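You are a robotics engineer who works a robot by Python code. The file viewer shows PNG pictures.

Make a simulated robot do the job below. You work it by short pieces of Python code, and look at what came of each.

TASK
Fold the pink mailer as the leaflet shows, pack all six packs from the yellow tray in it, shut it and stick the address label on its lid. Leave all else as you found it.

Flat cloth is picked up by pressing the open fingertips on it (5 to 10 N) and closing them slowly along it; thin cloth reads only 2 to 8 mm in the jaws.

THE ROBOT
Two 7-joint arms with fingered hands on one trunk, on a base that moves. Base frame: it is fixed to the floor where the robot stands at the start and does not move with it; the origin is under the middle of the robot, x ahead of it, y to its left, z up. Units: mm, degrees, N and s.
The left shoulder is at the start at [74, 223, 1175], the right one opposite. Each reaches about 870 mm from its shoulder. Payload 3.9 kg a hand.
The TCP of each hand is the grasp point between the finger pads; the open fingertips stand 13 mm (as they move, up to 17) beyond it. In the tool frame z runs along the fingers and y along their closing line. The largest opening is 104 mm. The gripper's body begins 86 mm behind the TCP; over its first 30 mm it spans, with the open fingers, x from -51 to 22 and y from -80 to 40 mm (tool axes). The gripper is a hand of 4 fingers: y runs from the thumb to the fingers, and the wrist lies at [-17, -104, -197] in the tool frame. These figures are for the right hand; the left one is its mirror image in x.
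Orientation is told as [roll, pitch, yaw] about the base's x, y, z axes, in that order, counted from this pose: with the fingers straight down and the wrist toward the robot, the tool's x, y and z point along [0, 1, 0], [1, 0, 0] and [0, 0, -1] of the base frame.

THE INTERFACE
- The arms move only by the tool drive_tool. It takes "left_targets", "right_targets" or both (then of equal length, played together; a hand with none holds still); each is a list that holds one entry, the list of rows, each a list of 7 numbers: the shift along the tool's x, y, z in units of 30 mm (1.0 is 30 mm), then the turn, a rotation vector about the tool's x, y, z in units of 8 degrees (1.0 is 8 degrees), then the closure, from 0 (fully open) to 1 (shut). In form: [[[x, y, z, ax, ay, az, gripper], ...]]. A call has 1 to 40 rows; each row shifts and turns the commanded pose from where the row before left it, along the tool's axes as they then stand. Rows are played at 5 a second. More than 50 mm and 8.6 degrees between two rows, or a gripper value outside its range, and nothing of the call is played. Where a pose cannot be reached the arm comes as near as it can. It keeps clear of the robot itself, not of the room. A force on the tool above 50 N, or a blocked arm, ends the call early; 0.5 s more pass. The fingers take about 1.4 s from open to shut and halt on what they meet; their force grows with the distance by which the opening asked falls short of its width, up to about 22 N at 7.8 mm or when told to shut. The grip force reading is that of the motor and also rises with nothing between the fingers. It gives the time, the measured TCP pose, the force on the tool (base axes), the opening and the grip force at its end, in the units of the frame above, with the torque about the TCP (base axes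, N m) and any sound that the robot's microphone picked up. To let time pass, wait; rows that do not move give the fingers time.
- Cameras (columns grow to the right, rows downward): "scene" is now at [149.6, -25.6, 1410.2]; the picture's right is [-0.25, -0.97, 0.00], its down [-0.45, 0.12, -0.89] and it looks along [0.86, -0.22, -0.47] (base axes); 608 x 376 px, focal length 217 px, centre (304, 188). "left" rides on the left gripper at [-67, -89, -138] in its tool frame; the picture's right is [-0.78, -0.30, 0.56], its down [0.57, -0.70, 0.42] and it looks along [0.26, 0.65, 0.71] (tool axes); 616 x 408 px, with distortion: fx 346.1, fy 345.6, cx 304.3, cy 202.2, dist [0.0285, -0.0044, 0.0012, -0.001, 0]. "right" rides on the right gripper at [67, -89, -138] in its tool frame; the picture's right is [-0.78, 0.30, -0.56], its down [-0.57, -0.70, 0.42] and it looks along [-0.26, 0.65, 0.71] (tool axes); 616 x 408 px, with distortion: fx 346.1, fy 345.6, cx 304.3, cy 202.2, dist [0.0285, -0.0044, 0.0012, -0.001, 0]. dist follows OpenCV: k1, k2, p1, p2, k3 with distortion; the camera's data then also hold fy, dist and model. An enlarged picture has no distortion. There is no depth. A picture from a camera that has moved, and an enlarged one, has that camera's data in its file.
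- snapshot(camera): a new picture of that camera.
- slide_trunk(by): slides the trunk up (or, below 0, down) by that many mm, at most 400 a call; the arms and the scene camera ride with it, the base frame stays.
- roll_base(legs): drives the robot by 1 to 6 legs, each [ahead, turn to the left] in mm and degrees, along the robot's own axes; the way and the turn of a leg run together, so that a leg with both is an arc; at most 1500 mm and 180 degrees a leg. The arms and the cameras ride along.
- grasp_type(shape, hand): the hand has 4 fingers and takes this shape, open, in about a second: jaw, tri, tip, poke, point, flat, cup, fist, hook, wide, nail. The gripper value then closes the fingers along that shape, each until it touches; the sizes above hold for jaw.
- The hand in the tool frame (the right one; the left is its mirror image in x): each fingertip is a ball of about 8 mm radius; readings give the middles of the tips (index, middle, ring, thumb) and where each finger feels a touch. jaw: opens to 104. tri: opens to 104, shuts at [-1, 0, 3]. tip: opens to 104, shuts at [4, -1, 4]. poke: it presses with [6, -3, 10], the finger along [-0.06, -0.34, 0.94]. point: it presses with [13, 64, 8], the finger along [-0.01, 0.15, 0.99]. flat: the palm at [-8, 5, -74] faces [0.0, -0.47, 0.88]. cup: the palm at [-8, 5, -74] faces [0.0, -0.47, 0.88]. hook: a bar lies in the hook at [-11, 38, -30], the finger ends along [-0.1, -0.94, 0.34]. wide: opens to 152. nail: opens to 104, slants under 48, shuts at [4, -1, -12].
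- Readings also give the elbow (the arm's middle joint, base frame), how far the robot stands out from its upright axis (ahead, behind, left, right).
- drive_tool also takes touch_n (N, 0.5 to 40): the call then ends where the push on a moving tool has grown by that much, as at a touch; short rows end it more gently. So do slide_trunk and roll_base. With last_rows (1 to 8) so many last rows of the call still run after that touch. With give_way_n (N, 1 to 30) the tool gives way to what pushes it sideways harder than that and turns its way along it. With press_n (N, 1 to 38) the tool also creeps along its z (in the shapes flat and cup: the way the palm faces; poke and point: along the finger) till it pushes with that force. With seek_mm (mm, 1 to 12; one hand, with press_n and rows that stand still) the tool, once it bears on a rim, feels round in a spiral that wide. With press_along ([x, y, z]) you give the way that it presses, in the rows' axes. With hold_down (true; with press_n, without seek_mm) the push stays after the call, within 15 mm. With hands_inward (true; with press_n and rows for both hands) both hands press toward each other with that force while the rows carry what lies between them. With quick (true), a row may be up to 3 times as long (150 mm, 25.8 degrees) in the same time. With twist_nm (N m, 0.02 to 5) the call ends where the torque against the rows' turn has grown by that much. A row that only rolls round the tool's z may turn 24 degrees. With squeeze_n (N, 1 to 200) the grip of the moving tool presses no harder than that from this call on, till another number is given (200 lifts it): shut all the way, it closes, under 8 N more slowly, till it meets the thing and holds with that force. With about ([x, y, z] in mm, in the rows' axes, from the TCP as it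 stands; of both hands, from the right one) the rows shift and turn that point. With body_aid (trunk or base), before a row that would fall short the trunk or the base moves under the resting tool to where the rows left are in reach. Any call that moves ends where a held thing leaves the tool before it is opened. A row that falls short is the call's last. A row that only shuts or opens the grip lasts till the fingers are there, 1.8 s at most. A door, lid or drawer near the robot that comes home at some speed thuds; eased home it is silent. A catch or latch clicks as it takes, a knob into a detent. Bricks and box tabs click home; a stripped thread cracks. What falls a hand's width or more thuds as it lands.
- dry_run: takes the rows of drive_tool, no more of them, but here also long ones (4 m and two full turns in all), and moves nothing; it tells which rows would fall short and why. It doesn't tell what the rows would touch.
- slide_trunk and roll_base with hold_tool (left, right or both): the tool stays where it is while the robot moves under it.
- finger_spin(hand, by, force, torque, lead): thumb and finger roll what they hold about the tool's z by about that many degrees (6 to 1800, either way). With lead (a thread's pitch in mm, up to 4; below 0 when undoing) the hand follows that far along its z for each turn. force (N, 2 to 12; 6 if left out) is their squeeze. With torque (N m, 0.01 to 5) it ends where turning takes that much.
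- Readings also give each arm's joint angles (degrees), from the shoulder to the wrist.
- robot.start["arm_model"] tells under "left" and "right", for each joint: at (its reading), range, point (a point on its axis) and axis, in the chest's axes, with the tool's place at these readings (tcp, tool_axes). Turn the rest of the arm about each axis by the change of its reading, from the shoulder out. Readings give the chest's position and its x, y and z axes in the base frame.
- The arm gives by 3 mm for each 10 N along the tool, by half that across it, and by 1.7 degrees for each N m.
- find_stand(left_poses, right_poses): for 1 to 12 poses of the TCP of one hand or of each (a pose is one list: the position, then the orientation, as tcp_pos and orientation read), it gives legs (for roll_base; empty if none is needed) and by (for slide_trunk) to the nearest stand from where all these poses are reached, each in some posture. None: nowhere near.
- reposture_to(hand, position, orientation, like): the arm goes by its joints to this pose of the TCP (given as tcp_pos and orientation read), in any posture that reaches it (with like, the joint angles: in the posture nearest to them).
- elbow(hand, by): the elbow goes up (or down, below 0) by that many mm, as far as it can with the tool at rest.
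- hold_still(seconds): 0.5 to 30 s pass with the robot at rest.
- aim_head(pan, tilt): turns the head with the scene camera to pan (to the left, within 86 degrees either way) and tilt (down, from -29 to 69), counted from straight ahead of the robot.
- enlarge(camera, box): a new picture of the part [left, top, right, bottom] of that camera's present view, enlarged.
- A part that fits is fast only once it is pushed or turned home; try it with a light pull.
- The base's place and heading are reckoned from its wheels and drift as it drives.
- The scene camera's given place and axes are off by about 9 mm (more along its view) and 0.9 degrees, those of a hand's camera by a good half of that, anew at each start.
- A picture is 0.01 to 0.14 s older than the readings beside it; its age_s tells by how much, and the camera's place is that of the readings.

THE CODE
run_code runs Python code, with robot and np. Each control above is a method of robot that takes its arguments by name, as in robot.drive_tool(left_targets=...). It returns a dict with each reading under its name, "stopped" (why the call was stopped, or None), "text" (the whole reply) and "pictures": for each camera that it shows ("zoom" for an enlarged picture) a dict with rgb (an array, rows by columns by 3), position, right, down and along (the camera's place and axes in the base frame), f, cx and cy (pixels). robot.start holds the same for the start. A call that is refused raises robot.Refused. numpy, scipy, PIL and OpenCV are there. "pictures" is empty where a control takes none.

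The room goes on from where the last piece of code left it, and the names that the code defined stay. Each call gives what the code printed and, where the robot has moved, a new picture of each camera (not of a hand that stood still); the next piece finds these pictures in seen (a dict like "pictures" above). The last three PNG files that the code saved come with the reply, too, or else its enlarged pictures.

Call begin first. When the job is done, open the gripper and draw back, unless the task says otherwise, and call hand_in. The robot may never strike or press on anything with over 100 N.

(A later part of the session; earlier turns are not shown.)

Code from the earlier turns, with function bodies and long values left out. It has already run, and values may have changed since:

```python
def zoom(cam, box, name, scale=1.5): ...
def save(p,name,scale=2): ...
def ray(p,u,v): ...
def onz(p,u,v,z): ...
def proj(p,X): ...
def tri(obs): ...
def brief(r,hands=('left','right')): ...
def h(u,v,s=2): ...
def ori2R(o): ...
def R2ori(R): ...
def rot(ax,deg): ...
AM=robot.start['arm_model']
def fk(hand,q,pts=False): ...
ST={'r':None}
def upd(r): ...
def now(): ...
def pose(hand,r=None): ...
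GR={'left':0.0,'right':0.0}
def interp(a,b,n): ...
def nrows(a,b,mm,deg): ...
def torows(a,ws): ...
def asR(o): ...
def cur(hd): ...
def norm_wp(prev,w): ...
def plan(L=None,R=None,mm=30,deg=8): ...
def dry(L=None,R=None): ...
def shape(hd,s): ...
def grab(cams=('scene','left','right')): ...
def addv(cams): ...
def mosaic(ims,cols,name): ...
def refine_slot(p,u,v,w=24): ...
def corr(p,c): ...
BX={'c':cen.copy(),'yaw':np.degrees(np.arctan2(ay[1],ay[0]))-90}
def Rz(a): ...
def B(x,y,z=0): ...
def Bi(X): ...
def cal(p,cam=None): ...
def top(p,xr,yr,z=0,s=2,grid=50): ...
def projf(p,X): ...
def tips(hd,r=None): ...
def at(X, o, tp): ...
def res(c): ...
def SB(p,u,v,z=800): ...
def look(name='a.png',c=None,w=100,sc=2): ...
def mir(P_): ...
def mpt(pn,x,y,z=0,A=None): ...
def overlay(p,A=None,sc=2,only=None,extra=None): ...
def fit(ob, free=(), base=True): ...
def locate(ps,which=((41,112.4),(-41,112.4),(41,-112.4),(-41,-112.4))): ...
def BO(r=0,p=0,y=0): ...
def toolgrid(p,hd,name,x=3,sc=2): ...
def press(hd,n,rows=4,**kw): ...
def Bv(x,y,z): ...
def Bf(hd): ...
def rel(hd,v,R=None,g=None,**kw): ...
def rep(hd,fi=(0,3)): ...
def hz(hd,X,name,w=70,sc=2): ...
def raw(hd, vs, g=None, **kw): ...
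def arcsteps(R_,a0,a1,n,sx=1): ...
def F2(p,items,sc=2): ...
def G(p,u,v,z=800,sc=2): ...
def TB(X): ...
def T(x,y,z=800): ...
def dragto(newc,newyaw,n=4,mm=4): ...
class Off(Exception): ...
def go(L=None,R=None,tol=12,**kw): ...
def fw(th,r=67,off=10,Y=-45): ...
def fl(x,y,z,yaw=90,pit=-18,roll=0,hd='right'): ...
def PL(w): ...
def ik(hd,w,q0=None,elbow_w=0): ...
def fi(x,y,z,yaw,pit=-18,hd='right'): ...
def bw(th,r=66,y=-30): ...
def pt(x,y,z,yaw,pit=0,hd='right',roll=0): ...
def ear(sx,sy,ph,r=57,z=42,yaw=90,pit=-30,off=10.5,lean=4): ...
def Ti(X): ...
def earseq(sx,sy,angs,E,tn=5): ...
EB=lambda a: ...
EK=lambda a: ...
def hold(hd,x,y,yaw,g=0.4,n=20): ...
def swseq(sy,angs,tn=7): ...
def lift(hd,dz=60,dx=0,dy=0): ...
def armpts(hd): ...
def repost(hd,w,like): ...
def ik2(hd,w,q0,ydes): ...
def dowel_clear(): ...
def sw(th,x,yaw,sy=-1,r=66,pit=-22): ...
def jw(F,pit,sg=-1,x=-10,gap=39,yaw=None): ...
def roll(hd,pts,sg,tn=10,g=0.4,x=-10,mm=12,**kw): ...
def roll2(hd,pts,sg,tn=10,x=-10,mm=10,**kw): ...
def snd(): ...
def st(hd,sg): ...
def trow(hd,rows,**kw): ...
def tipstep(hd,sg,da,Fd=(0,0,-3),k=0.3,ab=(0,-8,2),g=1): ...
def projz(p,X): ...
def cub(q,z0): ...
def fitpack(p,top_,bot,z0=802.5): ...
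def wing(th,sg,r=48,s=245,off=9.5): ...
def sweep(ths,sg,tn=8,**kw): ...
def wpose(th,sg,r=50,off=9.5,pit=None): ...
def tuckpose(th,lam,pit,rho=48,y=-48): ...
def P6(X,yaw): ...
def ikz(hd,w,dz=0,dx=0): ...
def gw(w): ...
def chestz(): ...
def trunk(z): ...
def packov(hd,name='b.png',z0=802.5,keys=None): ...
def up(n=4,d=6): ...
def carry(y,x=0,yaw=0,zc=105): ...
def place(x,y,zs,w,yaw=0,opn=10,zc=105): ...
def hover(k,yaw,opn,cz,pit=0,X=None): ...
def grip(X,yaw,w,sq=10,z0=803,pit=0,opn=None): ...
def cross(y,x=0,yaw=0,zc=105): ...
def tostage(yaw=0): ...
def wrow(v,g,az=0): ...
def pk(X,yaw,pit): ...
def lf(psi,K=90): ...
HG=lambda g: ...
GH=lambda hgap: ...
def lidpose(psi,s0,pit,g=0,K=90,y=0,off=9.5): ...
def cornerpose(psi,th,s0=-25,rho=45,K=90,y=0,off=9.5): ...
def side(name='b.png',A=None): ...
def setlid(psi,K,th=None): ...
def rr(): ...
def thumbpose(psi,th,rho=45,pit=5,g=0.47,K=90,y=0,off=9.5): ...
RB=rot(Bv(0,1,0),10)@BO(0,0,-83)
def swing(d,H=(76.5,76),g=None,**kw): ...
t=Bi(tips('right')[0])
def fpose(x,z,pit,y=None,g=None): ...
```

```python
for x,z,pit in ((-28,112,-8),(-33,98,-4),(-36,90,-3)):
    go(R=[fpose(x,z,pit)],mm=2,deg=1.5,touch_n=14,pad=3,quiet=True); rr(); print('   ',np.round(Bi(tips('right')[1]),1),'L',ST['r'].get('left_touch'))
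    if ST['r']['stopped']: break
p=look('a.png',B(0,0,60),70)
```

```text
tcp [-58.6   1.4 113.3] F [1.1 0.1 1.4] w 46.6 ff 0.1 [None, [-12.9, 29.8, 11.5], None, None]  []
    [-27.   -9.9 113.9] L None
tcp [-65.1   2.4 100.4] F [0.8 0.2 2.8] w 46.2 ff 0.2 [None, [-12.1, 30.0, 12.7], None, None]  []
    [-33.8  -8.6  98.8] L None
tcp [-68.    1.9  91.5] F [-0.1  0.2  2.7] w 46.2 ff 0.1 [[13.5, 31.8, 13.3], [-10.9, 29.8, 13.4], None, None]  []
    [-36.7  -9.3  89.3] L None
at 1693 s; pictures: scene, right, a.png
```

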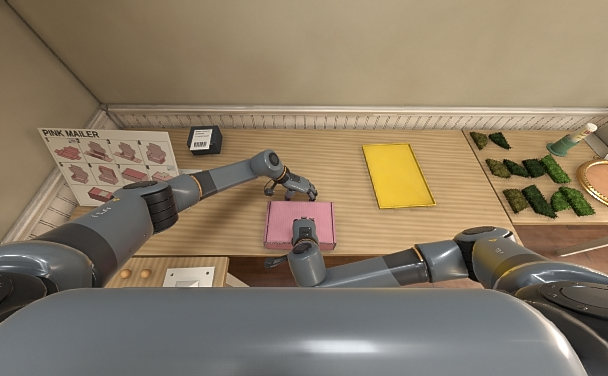

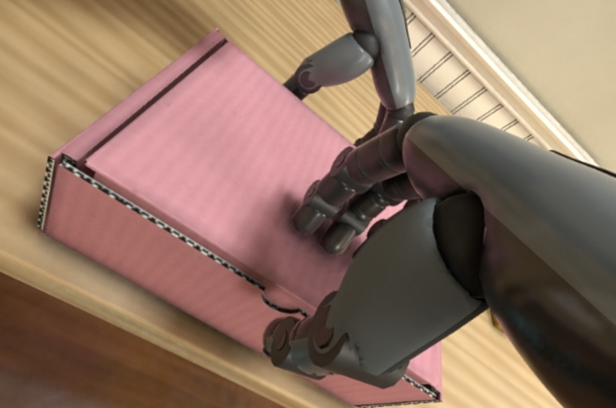

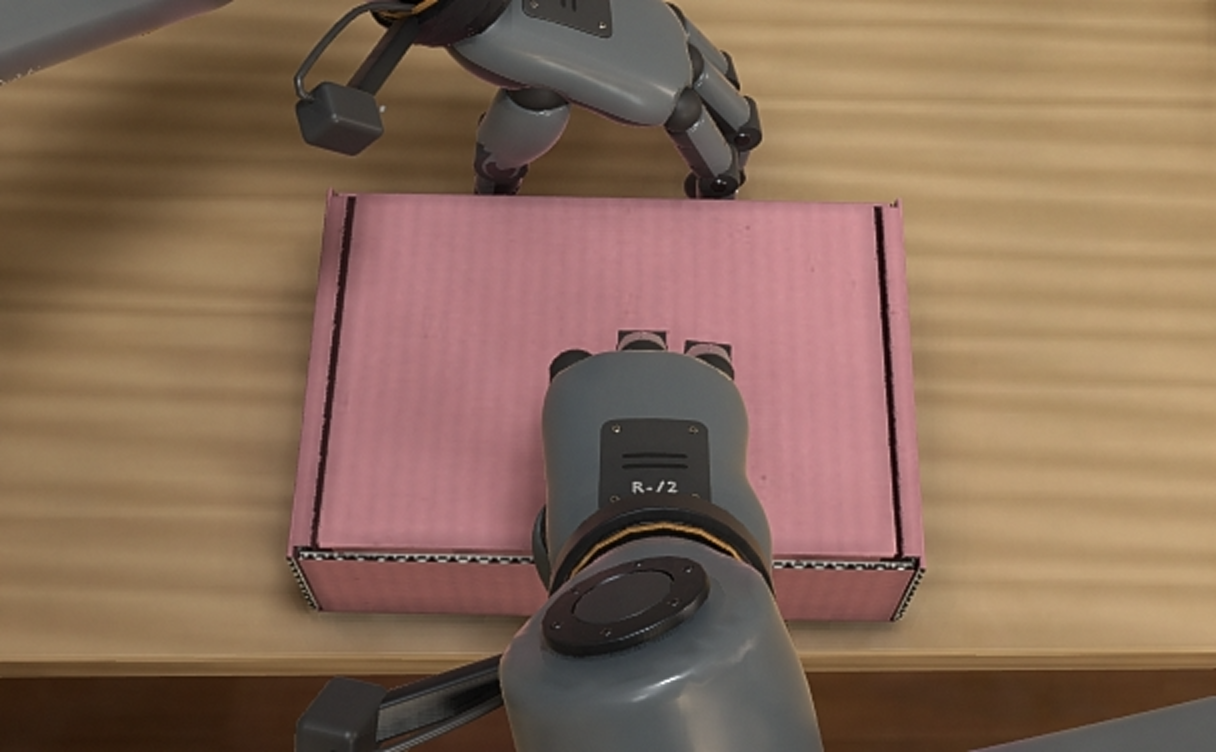

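```python
for i in range(4):
    raw('right',[(0,0,-0.7)]*3+[(0,0,0)]*3,touch_n=10); rr(); print('   ',np.round(Bi(tips('right')[1]),1))
    if ST['r']['stopped'] or ST['r']['right_mean force'][2]>8: break
upd(robot.hold_still(seconds=2)); rr()
for i in range(5):
    raw('right',[(0,0,1)]*2+[(0,0,0)]*3); rr(); print('   ',np.round(Bi(tips('right')[1]),1))
raw('right',[(0,0,5)]*6+[(0,0,0)]*3); rr()
p=look('a.png',B(0,0,60),70)
```

```text
tcp [-68.    1.6  86.9] F [ 0.1 -0.3  1.8] w 46.7 ff 0.0 [None, [-10.6, 29.6, 11.8], None, None]  []
    [-35.4  -9.4  85.2]
tcp [-67.9   1.   85.8] F [ 0.2 -0.1  1.9] w 46.7 ff 0.1 [[13.7, 33.2, 12.5], [-10.5, 30.1, 13.1], None, None]  []
    [-36.3 -10.5  82.9]
tcp [-67.5   1.5  83.7] F [ 0.4 -0.2  1.1] w 46.2 ff 0.0 [[13.8, 32.0, 13.5], [-11.2, 29.4, 13.1], None, None]  []
    [-36.  -10.   80.8]
tcp [-67.2   1.6  83.3] F [-0.2  0.2  3. ] w 46.2 ff 0.0 [None, [-11.8, 29.3, 12.1], None, None]  []
    [-35.6  -9.9  80.5]
tcp [-68.4   1.7  83.9] F [-0.1 -0.3  2.9] w 46.9 ff 0.1 [[14.4, 33.1, 12.6], [-11.7, 29.1, 12.5], None, None]  []
tcp [-68.    1.4  83.4] F [-0.3 -0.3 -0. ] w 46.6 ff 0.0 None  []
    [-36.5 -10.1  80.4]
tcp [-66.8   0.7  86.6] F [-0.1  0.1 -0. ] w 46.2 ff 0.1 None  []
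    [-35.3 -10.8  83.6]
tcp [-67.9   1.6  87.3] F [-0.1 -0.  -0.4] w 46.2 ff 0.0 None  []
    [-36.3  -9.9  84.3]
tcp [-67.4   3.6  89.9] F [-0.2  0.2  0.1] w 46.2 ff 0.1 None  []
    [-35.9  -7.9  86.9]
tcp [-67.6   2.7  92.7] F [-0.2  0.3 -0. ] w 46.2 ff 0.0 None  []
    [-36.1  -8.7  89.7]
tcp [-68.1   2.7 123.1] F [0.2 0.  0. ] w 46.2 ff 0.0 None  []
at 1708 s; pictures: scene, right, a.png
```

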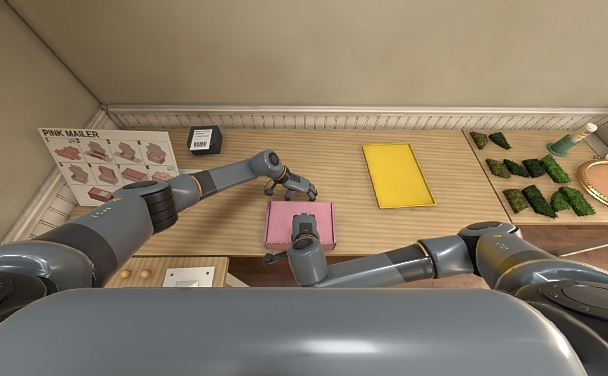

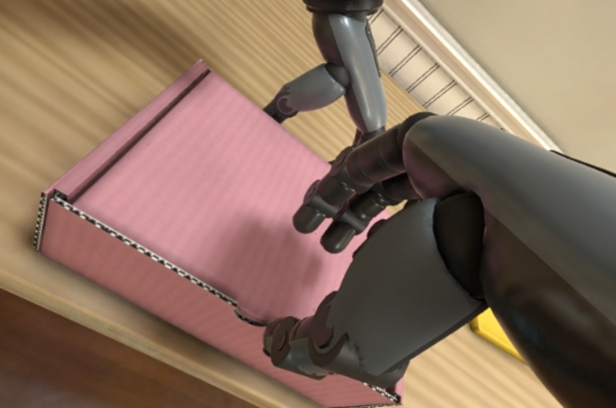

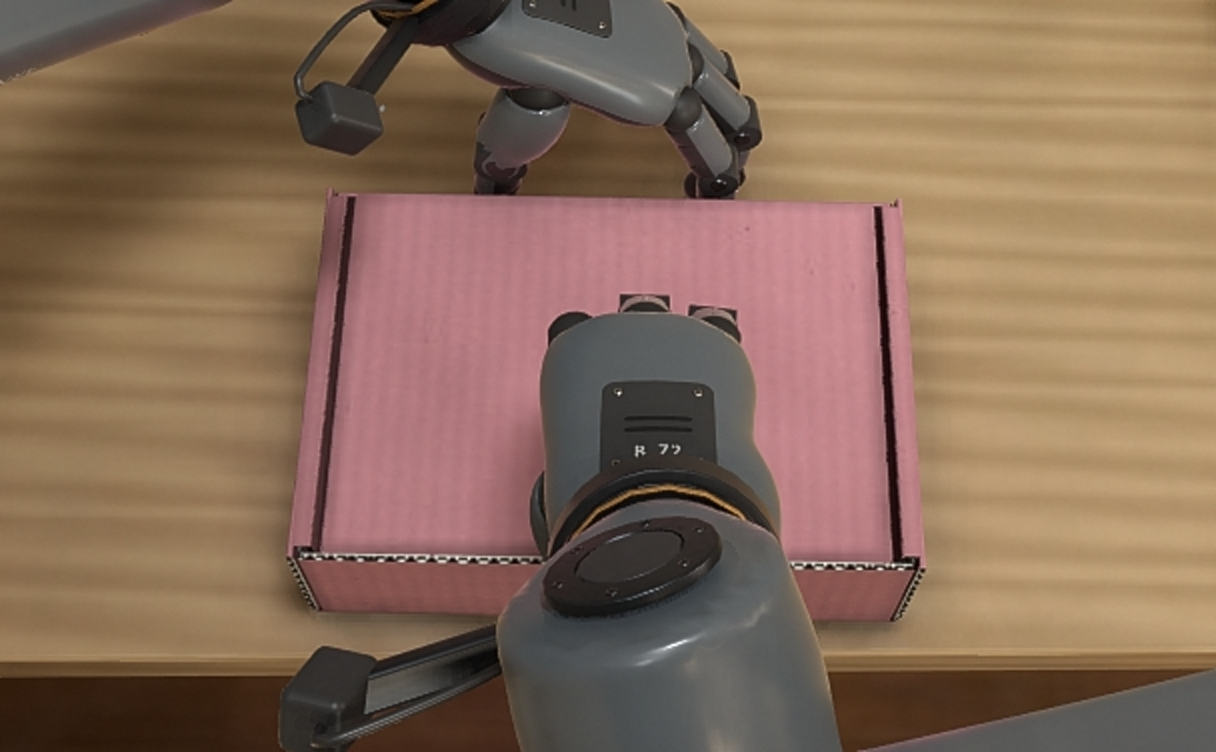

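```python
go(L=[(B(125,5,40),RB,0.3),(B(135,5,140),RB,0.3)],mm=12,quiet=True)
go(R=[(B(-50,0,150),BO(0,0,0),0.5),(B(0,-235,150),BO(0,0,0),0.5)],L=[(B(135,60,170),RB,0.3),(B(100,120,230),BO(0,0,-60),0.3)],mm=25,deg=6,pad=1)
print(ST['r']['right_joint angles'],ST['r']['left_joint angles'])
pb=look('a.png',B(0,0,60),70)
pl=look('b.png',np.array([1400,575,890.]),35)
```

```text
L [1077.9  272.7 1032.3] [ -0.1  -0.2 -67.1] F [ 0.2 -0.5  0.8] w 75.5 ff 0.0 elb [ 865.9  642.9 1336.8]
R [934.7 -69.7 951.7] [-0.2 -0.1 -7.3] F [ 0.7 -0.1  0.5] w 50.6 ff 0.1 elb [ 655.1 -292.5 1348.8]
[30.4, 85.6, -89.3, 129.9, -9.4, -48.7, 105.3] [51.3, 68.2, -71.4, 99.8, -84.7, 35.0, 151.4]
at 1714 s; pictures: scene, right, left, a.png, b.png
```

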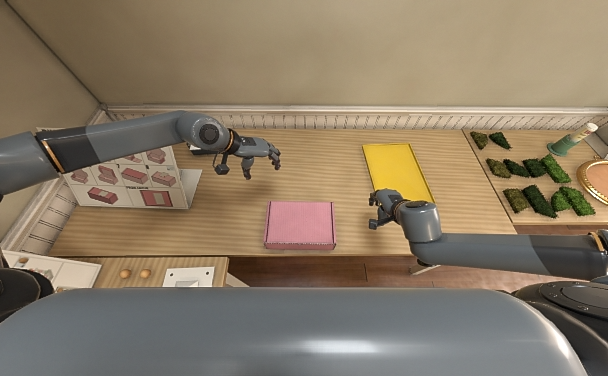

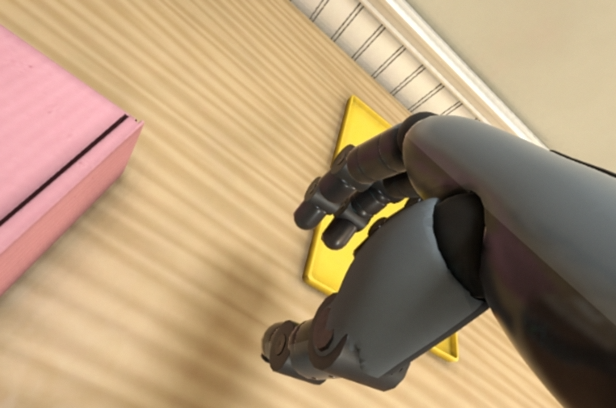

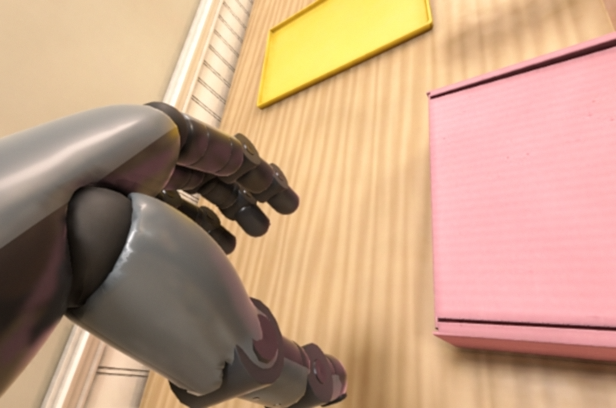

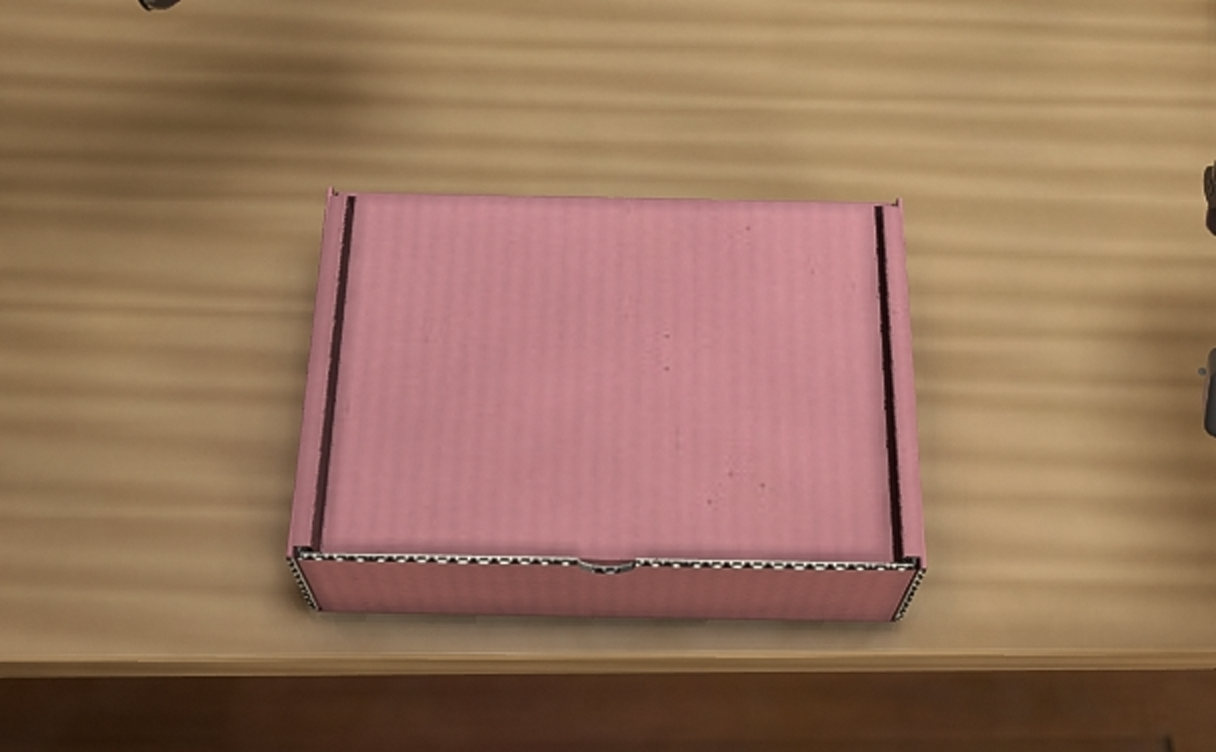

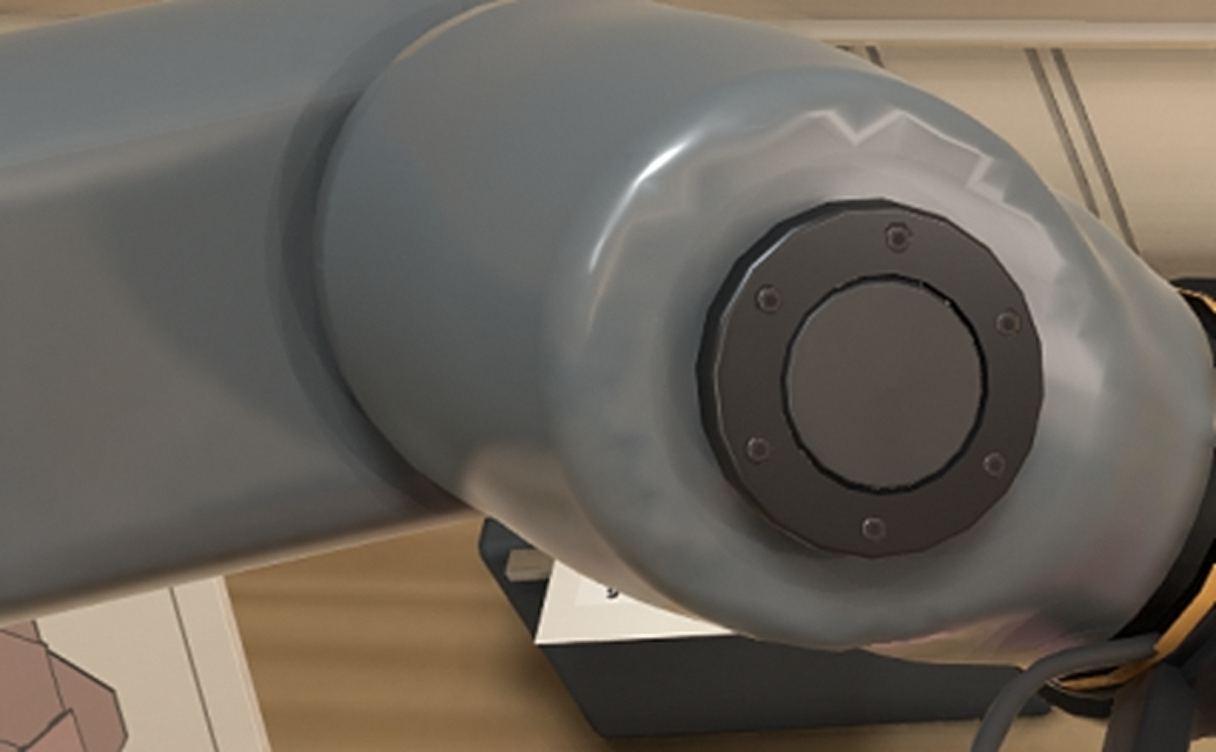

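```python
pathL=[(np.array([1150,330,1030.]),ori2R([0,-10,-20]),0.3),(np.array([1220,400,990.]),ori2R([0,-15,15]),0.3)]
r=dry(L=pathL)
if 'short' not in r['text']:
    go(L=pathL,mm=25,deg=6,pad=1); print(ST['r']['left_joint angles'],dowel_clear())
    pl=look('a.png',np.array([1400,575,890.]),35)
    hl=hz('left',np.array([1400,575,880.]),'b.png',w=130)
```

```text
every row is in reach
left fingertips at the last pose, as now bent (base frame): [[1264.0, 401.0, 997.0], [1258.0, 423.0, 997.0], [1252.0, 444.0, 1000.0], [1178.0, 390.0, 975.0]]
L [1217.7  401.7  991.3] [  0.4 -15.1  15.1] F [ 0.4  0.6 -0.2] w 75.5 ff 0.0 elb [ 901.7  611.6 1352.9]
  off left [-2.3  1.7  1.3] 0.4
[66.0, 62.3, -106.4, 101.0, 9.1, -59.3, 122.7] [487, 450, 511, 456]
at 1720 s; pictures: scene, left, a.png, b.png
```

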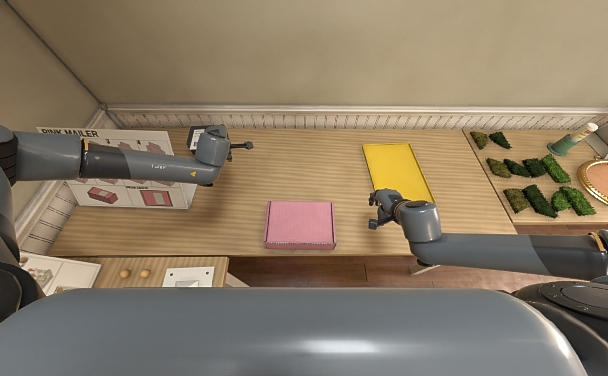

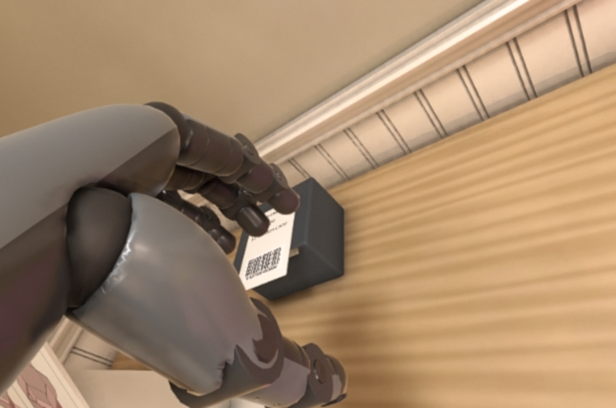

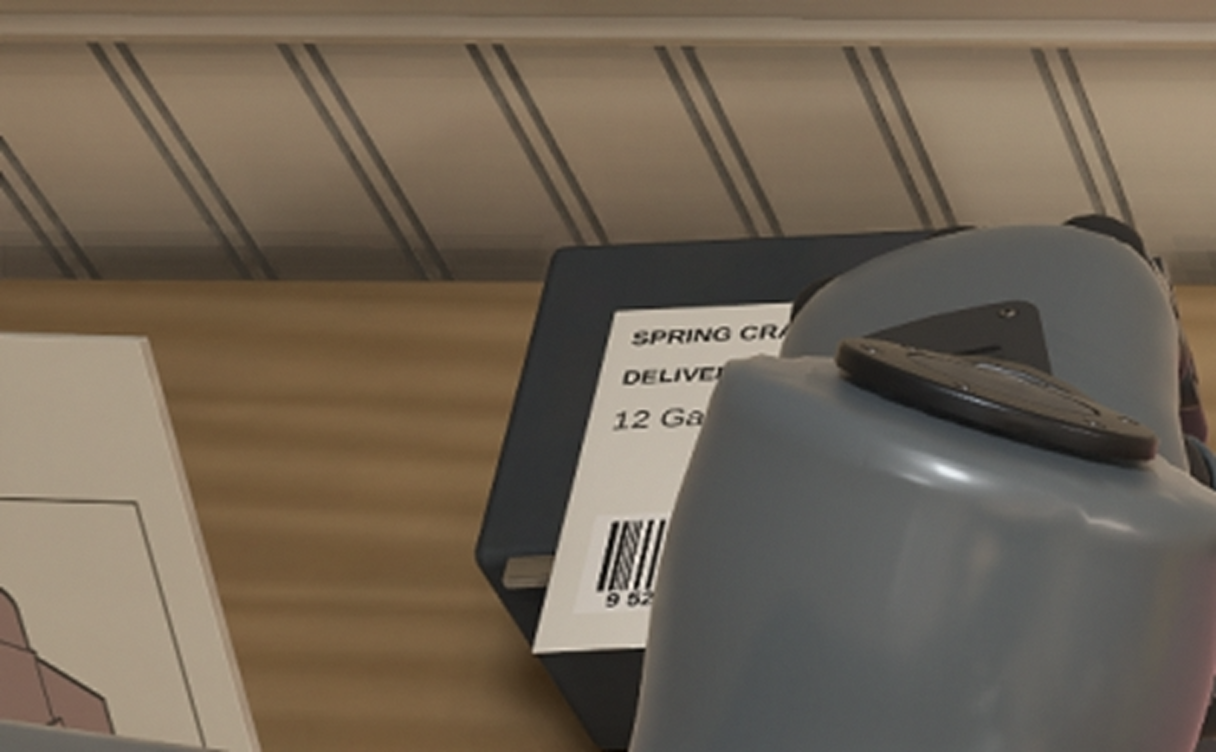

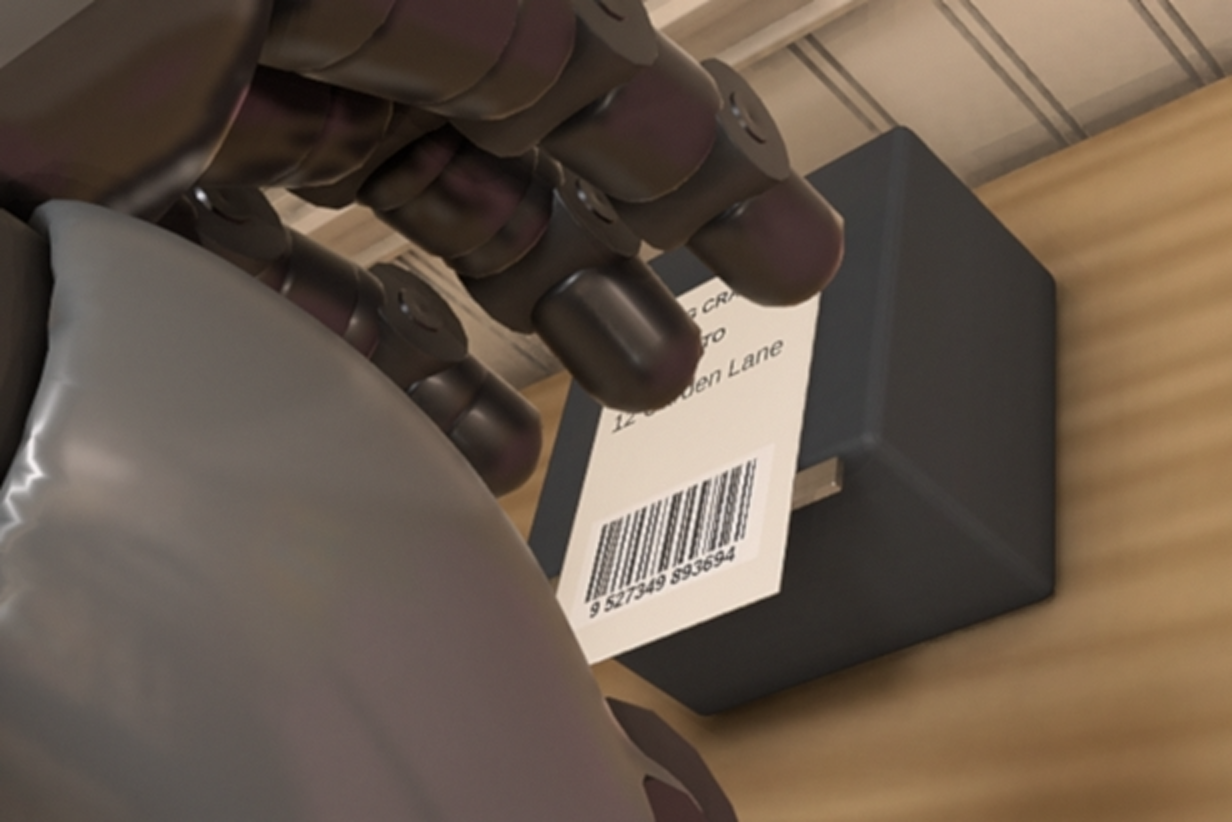

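```python
pathL=[(np.array([1230,390,940.]),ori2R([0,-25,50]),0.3)]
q,e,el,wr=ik('left',pathL[0]); print(np.round(q),e)
pathL=[(np.array([1235,330,930.]),ori2R([0,-15,45]),0.3)]
q,e,el,wr=ik('left',pathL[0]); print(np.round(q),e)
r=dry(L=pathL)
if 'short' not in r['text']:
    go(L=pathL,mm=25,deg=6,pad=1); print(ST['r']['left_joint angles'],dowel_clear())
    pl=look('a.png',np.array([1400,575,880.]),30)
    hl=hz('left',np.array([1400,575,870.]),'b.png',w=90)
```

```text
[  60.   35. -101.   74.   23.  -90.  138.] 0.0023489554886405597
[ 62.  31. -99.  72.  29. -82. 132.] 0.002601070500740581
every row is in reach
left fingertips at the last pose, as now bent (base frame): [[1275.0, 352.0, 936.0], [1259.0, 367.0, 936.0], [1243.0, 383.0, 939.0], [1206.0, 299.0, 914.0]]
L [1235.3  328.9  928.6] [  0.  -14.7  44.9] F [0.5 0.2 0. ] w 75.5 ff 0.0 elb [ 934.5  477.5 1271.8]
[61.9, 30.3, -99.2, 71.3, 28.9, -81.5, 132.0] [484, 428, 511, 455]
at 1722 s; pictures: scene, left, a.png, b.png
```

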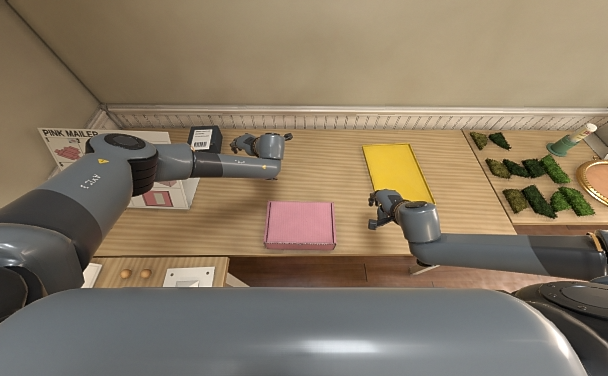

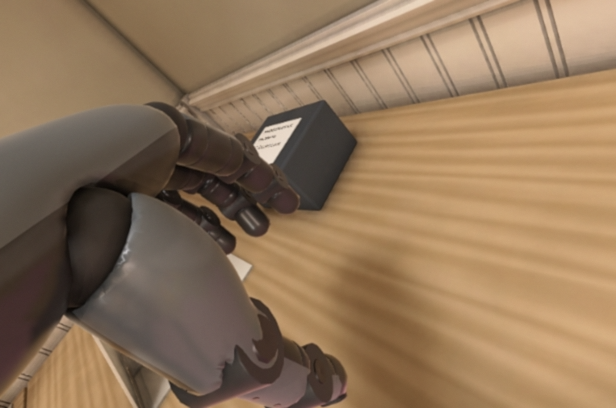

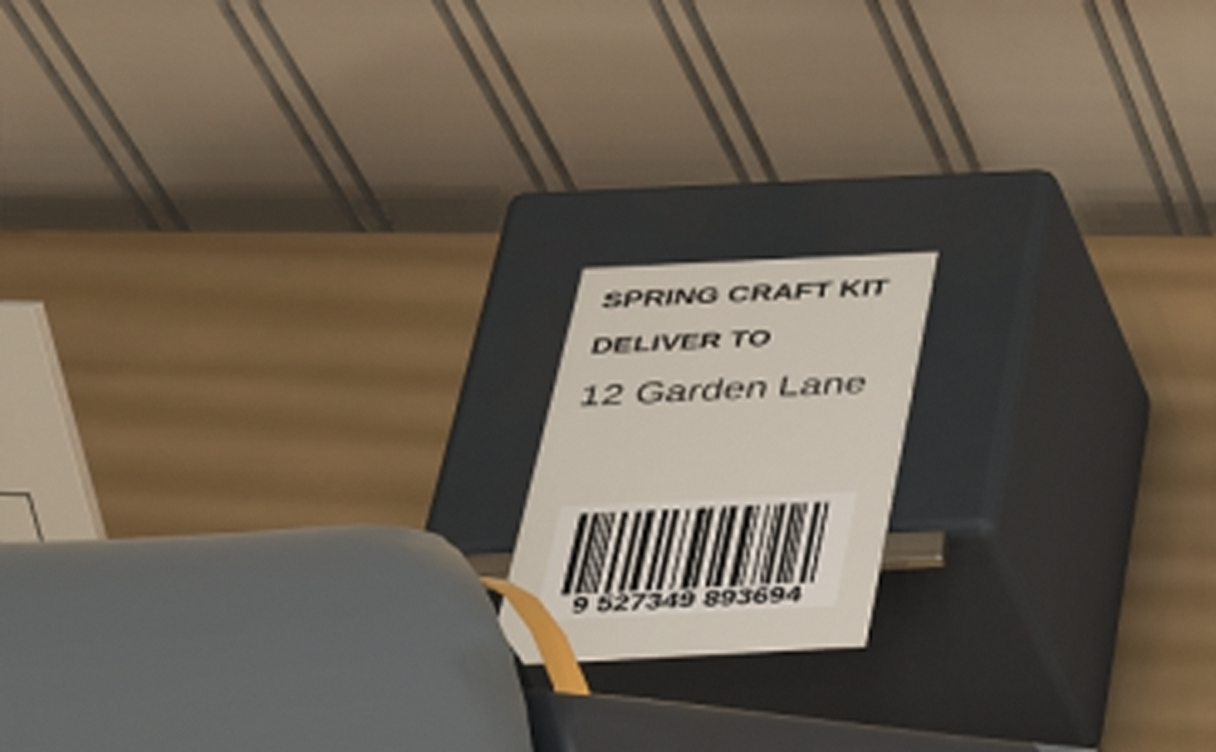

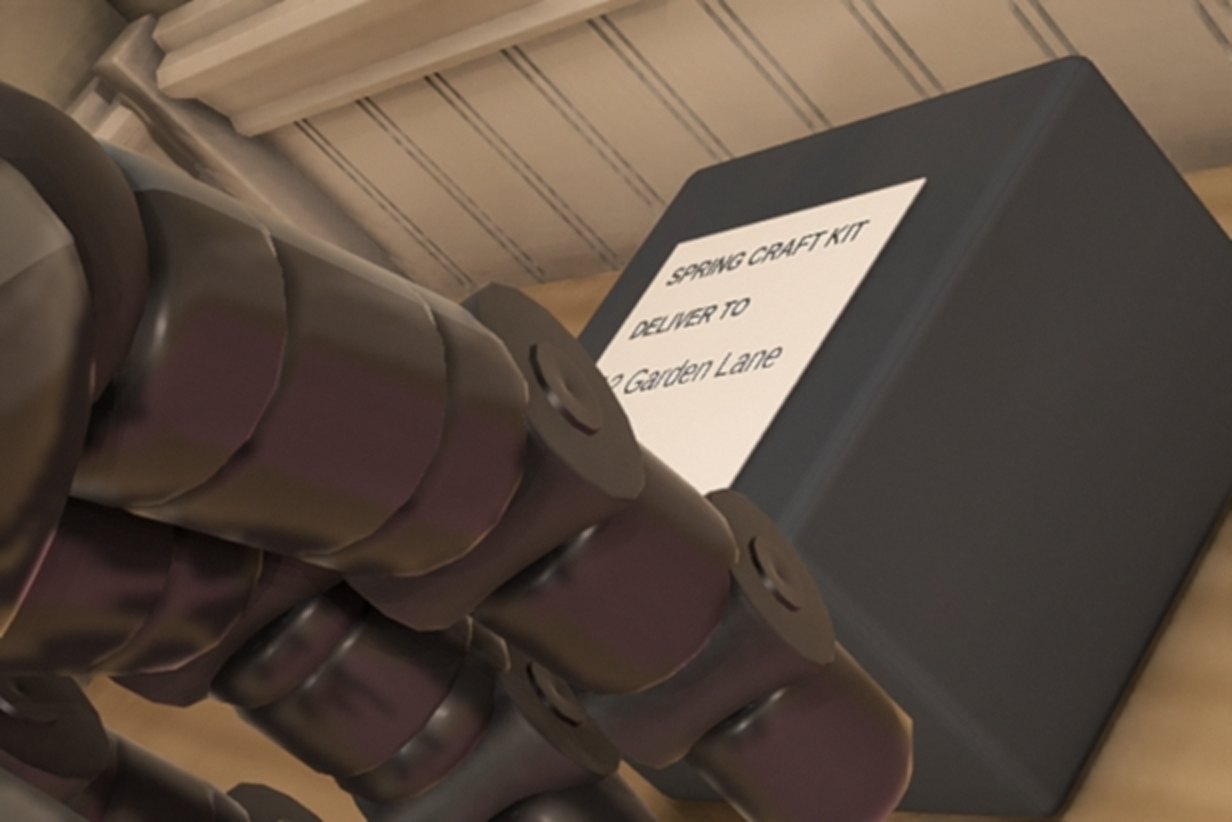

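```python
pl1,hl1=pl,hl
def t2(*o): 
    X,e=tri([(p,*h(u,v,2)) for p,u,v in o]); return X,e
for nm,a,b in (('farL',(583,268),(678,243)),('farR',(938,251),(927,178)),('dispFR',(1048,171),(1080,55)),('dispFL',(512,197),(692,172)),('dispNRbot',(1098,746),(1052,815))):
    X,e=t2((pl1,*a),(hl1,*b)); print(nm,np.round(X,1),e,np.round(Ti(X),1))
pathL=[(np.array([1225,350,915.]),ori2R([0,-12,68]),0.3)]
r=dry(L=pathL)
if 'short' not in r['text']:
    go(L=pathL,mm=25,deg=6,pad=1); print(ST['r']['left_joint angles'],dowel_clear())
    pl=look('a.png',np.array([1400,575,880.]),30)
    hl=hz('left',np.array([1390,575,860.]),'b.png',w=100)
```

```text
farL [1445.1  589.9  873.5] [0.8, 0.8] [529.6 500.3  73.5]
farR [1443.6  513.6  872.7] [0.9, 0.9] [535.8 424.3  72.7]
dispFR [1469.4  492.8  870.7] [0.7, 0.7] [563.5 406.1  70.7]
dispFL [1471.8  609.9  871.5] [0.5, 0.5] [554.2 522.9  71.5]
dispNRbot [1360.9  494.2  799.4] [1.3, 1.3] [455.4 396.6  -0.6]
every row is in reach
left fingertips at the last pose, as now bent (base frame): [[1252.0, 387.0, 920.0], [1232.0, 395.0, 920.0], [1211.0, 403.0, 923.0], [1209.0, 310.0, 903.0]]
L [1225.2  349.3  914.2] [ -0.2 -12.   67.9] F [-0.4 -0.1 -0.8] w 75.5 ff 0.0 elb [ 930.6  434.5 1255.4]
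[60.3, 21.6, -93.4, 56.3, 40.9, -89.6, 138.3] [479, 420, 509, 453]
at 1723 s; pictures: scene, left, a.png, b.png
```

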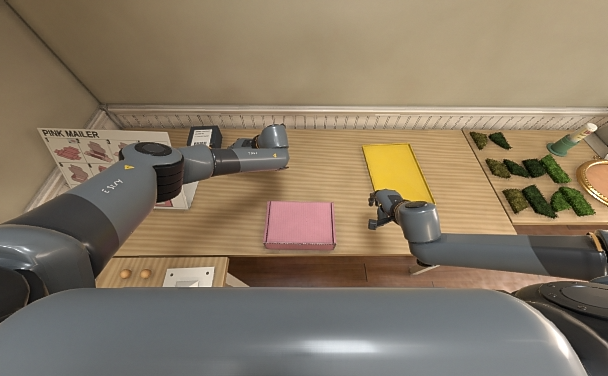

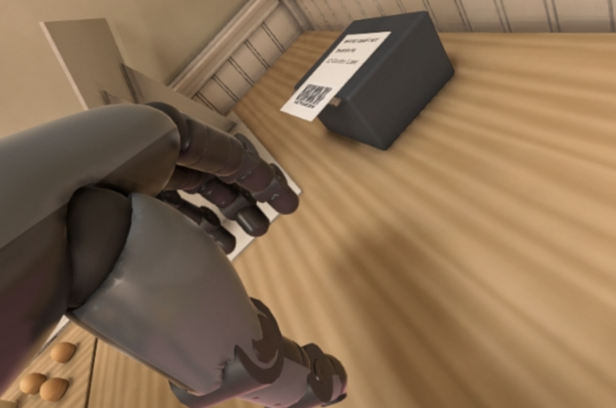

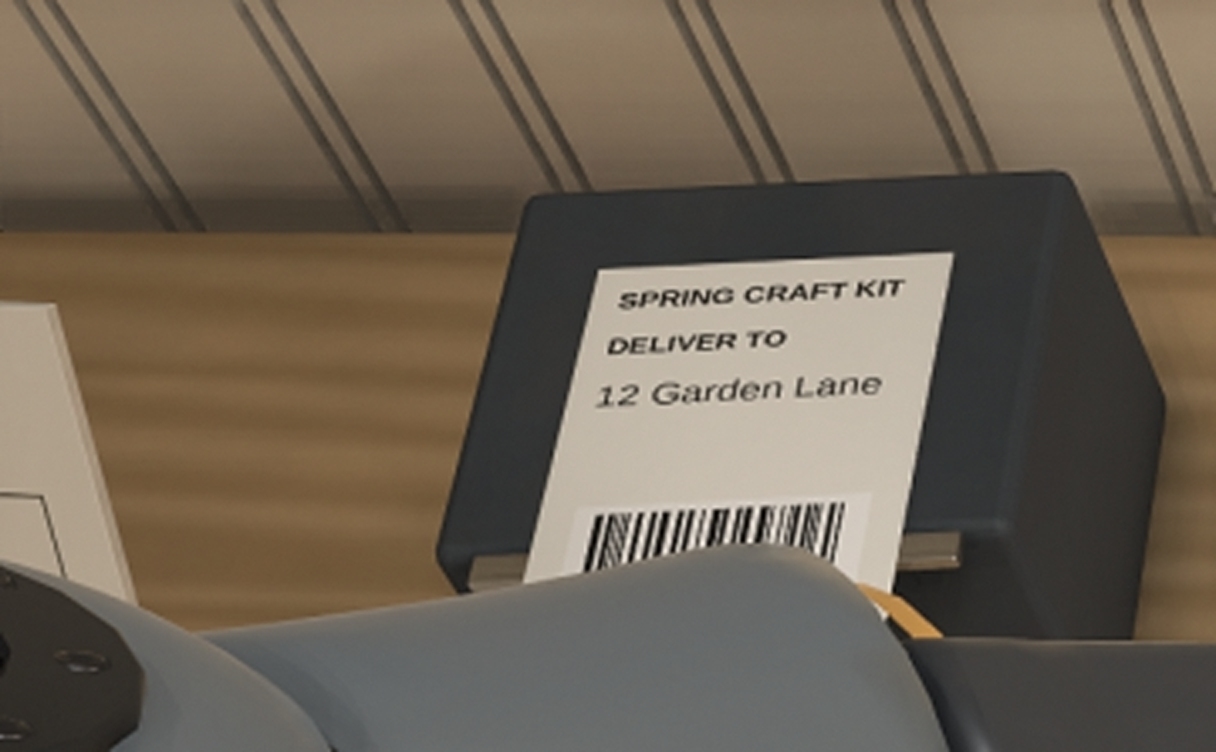

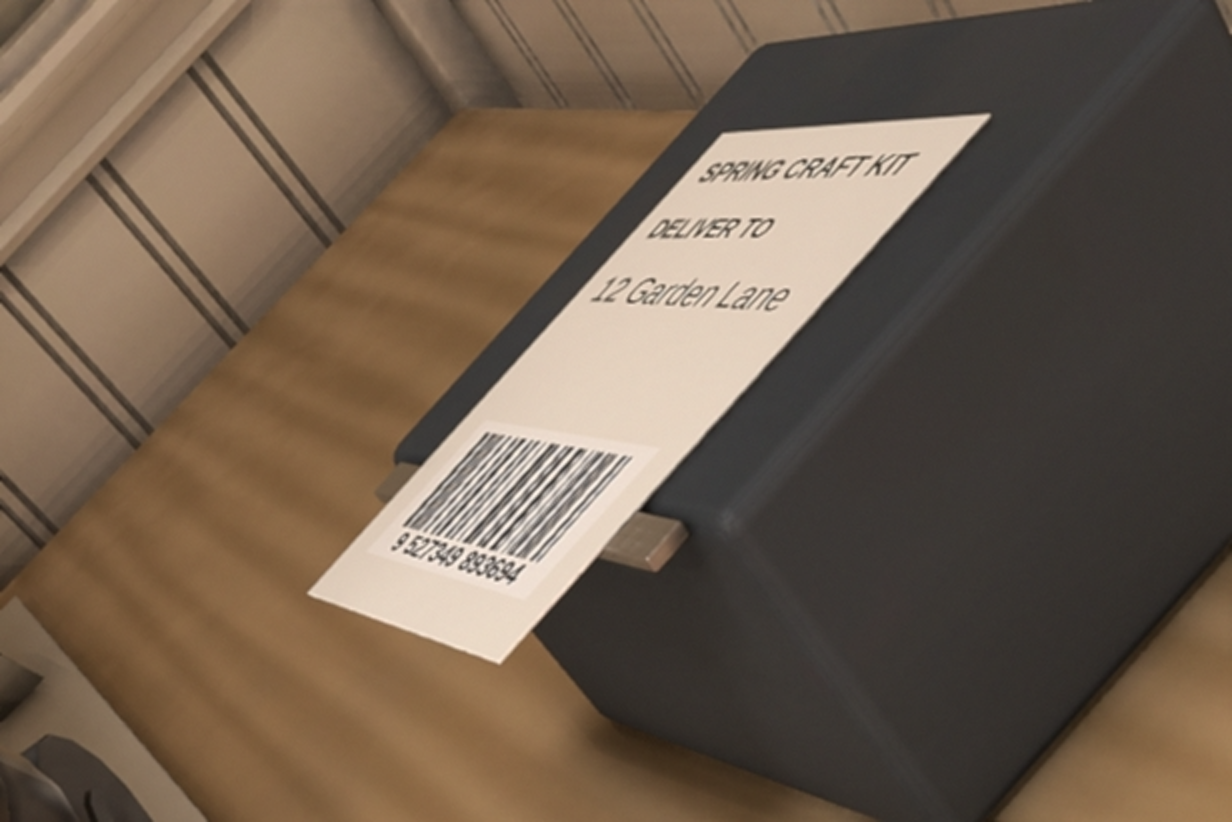

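```python
hl2=hl
LB={}
for nm,a,b in (('farL',(583,268),(722,132)),('farR',(938,251),(991,114)),('nearR',(866,646),(500,663)),('barR',(944,559),(655,563)),('barRb',(944,532),(683,522)),('dispNR',(990,527),(727,520))):
    X,e=t2((pl1,*a),(hl2,*b)); LB[nm]=X; print(nm,np.round(X,1),e)
zl=LB['nearR'][2]
for nm,b in (('nearL',(307,595)),('nearR',(500,663)),('farL',(722,132)),('farR',(991,114))): print(nm,G(hl2,*b,872.5))
print('barL',G(hl2,376,492,869), 'leaflet foot corner',G(hl2,18,597,803))
print('barcode', G(hl2,403,528,872.5),G(hl2,540,562,872.5),G(hl2,487,433,872.5),G(hl2,632,457,872.5))
```

```text
farL [1443.4  588.7  875.8] [0.3, 0.3]
farR [1441.6  512.5  875.3] [0.4, 0.4]
nearR [1326.6  515.2  875.2] [0.5, 0.5]
barR [1351.1  502.6  873.3] [0.6, 0.6]
barRb [1358.6  503.2  873.8] [0.4, 0.4]
dispNR [1360.3  494.2  873. ] [0.1, 0.1]
nearL [1329.4  598.   872.5]
nearR [1327.5  519.9  872.5]
farL [1447.3  596.4  872.5]
farR [1444.7  517.6  872.5]
barL [1356.9  615.5  869. ] leaflet foot corner [1335.7  971.6  803. ]
barcode [1347.8  584.9  872.5] [1346.9  533.   872.5] [1371.2  585.   872.5] [1369.9  533.1  872.5]
at 1723 s; pictures: none, as the robot has not moved
```

```python
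def RF(yaw,t=0,roll=0):
    a=np.radians(t); z=np.array([np.cos(a),0,-np.sin(a)]); y=np.array([-np.sin(a),0,-np.cos(a)]); x=np.cross(y,z)
    return Rz(yaw)@rot(np.array([1.,0,0]),roll)@np.c_[x,y,z]
print('j7 axis in tool',np.array(AM['left']['tool_axes'])@np.array(AM['left']['axis'][6]), np.array(AM['left']['tool_axes']).T@np.array(AM['left']['axis'][6]))
LY=-1.3
PN=np.array([1327,554.5,874.3])  # middle of the near edge
PP=PN+Rz(LY)@np.array([11,0,0.])  # pinch point
TP=np.array([-4,-1,4.])
def lp(X,R,g): return (np.array(X,float)-R@TP,R,g)
Rp=RF(44)
C=np.array(ST['r']['chest position']);CA=np.array(ST['r']['chest axes']).T
def ikd(hd,w,q0,dz=0,dx=0):
    sh=np.array([dx*0.994,-dx*0.11,dz]); q,e,el,wr=ik(hd,(np.array(w[0])-sh,w[1]),q0)
    print(np.round(q),round(e,1),'elb T',np.round(Ti(C+sh+CA@el)),'wr T',np.round(Ti(C+sh+CA@wr))); return q
for dz in (0,-60,-120):
    print('dz',dz)
    qp=ikd('left',lp(PP,Rp,0),[62,31,-99,72,29,-82,-48],dz)
print('place')
Rl=Rz(BX['yaw'])@rot(np.array([0,1.,0]),12)@Rz(-LY)@Rp
for dz,dx in ((0,0),(-60,0),(-60,-100),(-120,-100),(-60,-200)):
    print(dz,dx); ql=ikd('left',lp(B(-46,-19,100),Rl,1),qp,dz,dx)
print(ST['r']['chest position'])
```

```text
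j7 axis in tool [-0.  -0.6 -0.8] [ 0.  -0.6 -0.8]
dz 0
[  56.   15. -147.   19.   67.  -34.  -51.] 26.7 elb T [  5. 288. 408.] wr T [287. 296. 198.]
dz -60
[  57.   20. -114.   24.   42.  -44.  -60.] 0.0 elb T [ 17. 300. 366.] wr T [313. 288. 178.]
dz -120
[  61.   38. -101.   52.   31.  -57.  -59.] 0.0 elb T [ 26. 372. 360.] wr T [313. 288. 178.]
place
0 0
[  45.   -7. -106.   71.   30. -108.  -33.] 0.0 elb T [-51. 177. 370.] wr T [ -60. -143.  229.]
-60 0
[  55.   -3. -104.   86.   39. -115.  -28.] 0.0 elb T [-12. 185. 344.] wr T [ -60. -143.  229.]
-60 -100
[  58.   -3.  -99.   71.   36. -106.  -42.] 0.0 elb T [-103.  180.  357.] wr T [ -60. -143.  229.]
-120 -100
[  63.    1.  -94.   83.   40. -113.  -41.] 0.0 elb T [-81. 195. 321.] wr T [ -60. -143.  229.]
-60 -200
[ 63. -12. -99.  45.  41. -92. -55.] 0.0 elb T [-209.  138.  377.] wr T [ -60. -143.  229.]
[564.0, 220.5, 1381.6]
at 1723 s; pictures: none, as the robot has not moved
```

```python
go(L=[(np.array([1215,340,1030.]),ori2R([0,-12,44]),0.3)],mm=25,deg=6,quiet=True,pad=1)
shape('left','tip'); print(ST['r']['left_fingertips'],ST['r']['left_width'],ST['r']['left_joint angles'])
P,R=pose('left'); Wp=P+R@np.array([17,-104,-197.]); ax=R@np.array([0,-0.6,-0.8])
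path=[(Wp+rot(ax,-a)@(P-Wp),rot(ax,-a)@R,0.55) for a in range(15,181,15)]
r=dry(L=path)
if 'short' not in r['text']:
    go(L=path,mm=25,deg=7.5,pad=2); print(ST['r']['left_joint angles'],ST['r']['left_fingertips'],ST['r']['left_width'])
    print(np.round(pose('left')[1],2))
```

```text
[[-12.3, 58.0, 3.4], [11.2, -2.8, -40.4], [30.2, -7.7, -48.7], [-0.2, -60.7, 0.8]] 91.5 [66.1, 45.3, -91.4, 94.8, 32.4, -91.1, 127.3]
every row is in reach
left fingertips at the last pose, as now bent (base frame): [[1215.0, 404.0, 1026.0], [1203.0, 360.0, 1090.0], [1210.0, 341.0, 1095.0], [1229.0, 400.0, 1143.0]]
L [1225.3  397.4 1083.5] [   0.6   85.9 -135.4] F [-1.1  0.1  0. ] w 45.5 ff 0.1 elb [ 962.6  475.1 1437.3]
[95.6, 40.0, -126.5, 98.2, 54.8, -73.6, -35.2] [[-9.7, 29.9, 4.2], [11.0, -4.6, -45.9], [30.8, -7.1, -54.0], [0.5, -31.9, 3.4]] 45.5
[[ 0.7 -0.1  0.7]
 [-0.7 -0.1  0.7]
 [ 0.  -1.  -0.1]]
at 1731 s; pictures: scene, left
```

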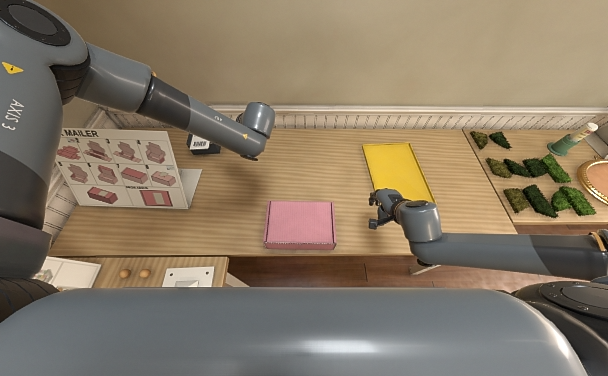

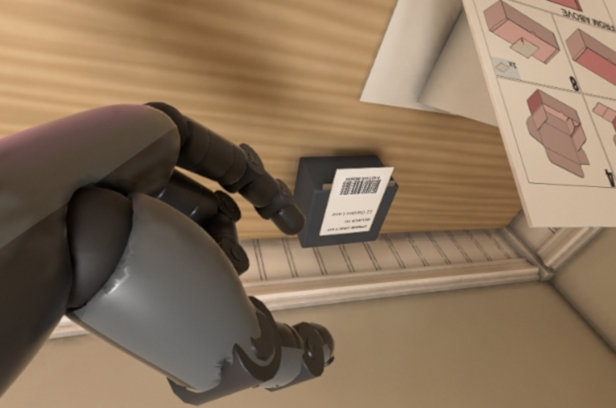

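```python
hl3=hz('left',np.array([1385,553,874.]),'b.png',w=75)
z=robot.enlarge(camera='scene',box=[110,160,190,212])['pictures']['zoom']; save(z,'a.png',2)
z=robot.enlarge(camera='left',box=[470,0,616,100])['pictures']['zoom']; z['rgb']=np.ascontiguousarray(z['rgb'][::-1,::-1]); save(z,'c.png',2)
```

```text
at 1731 s; pictures: b.png, a.png, c.png
```

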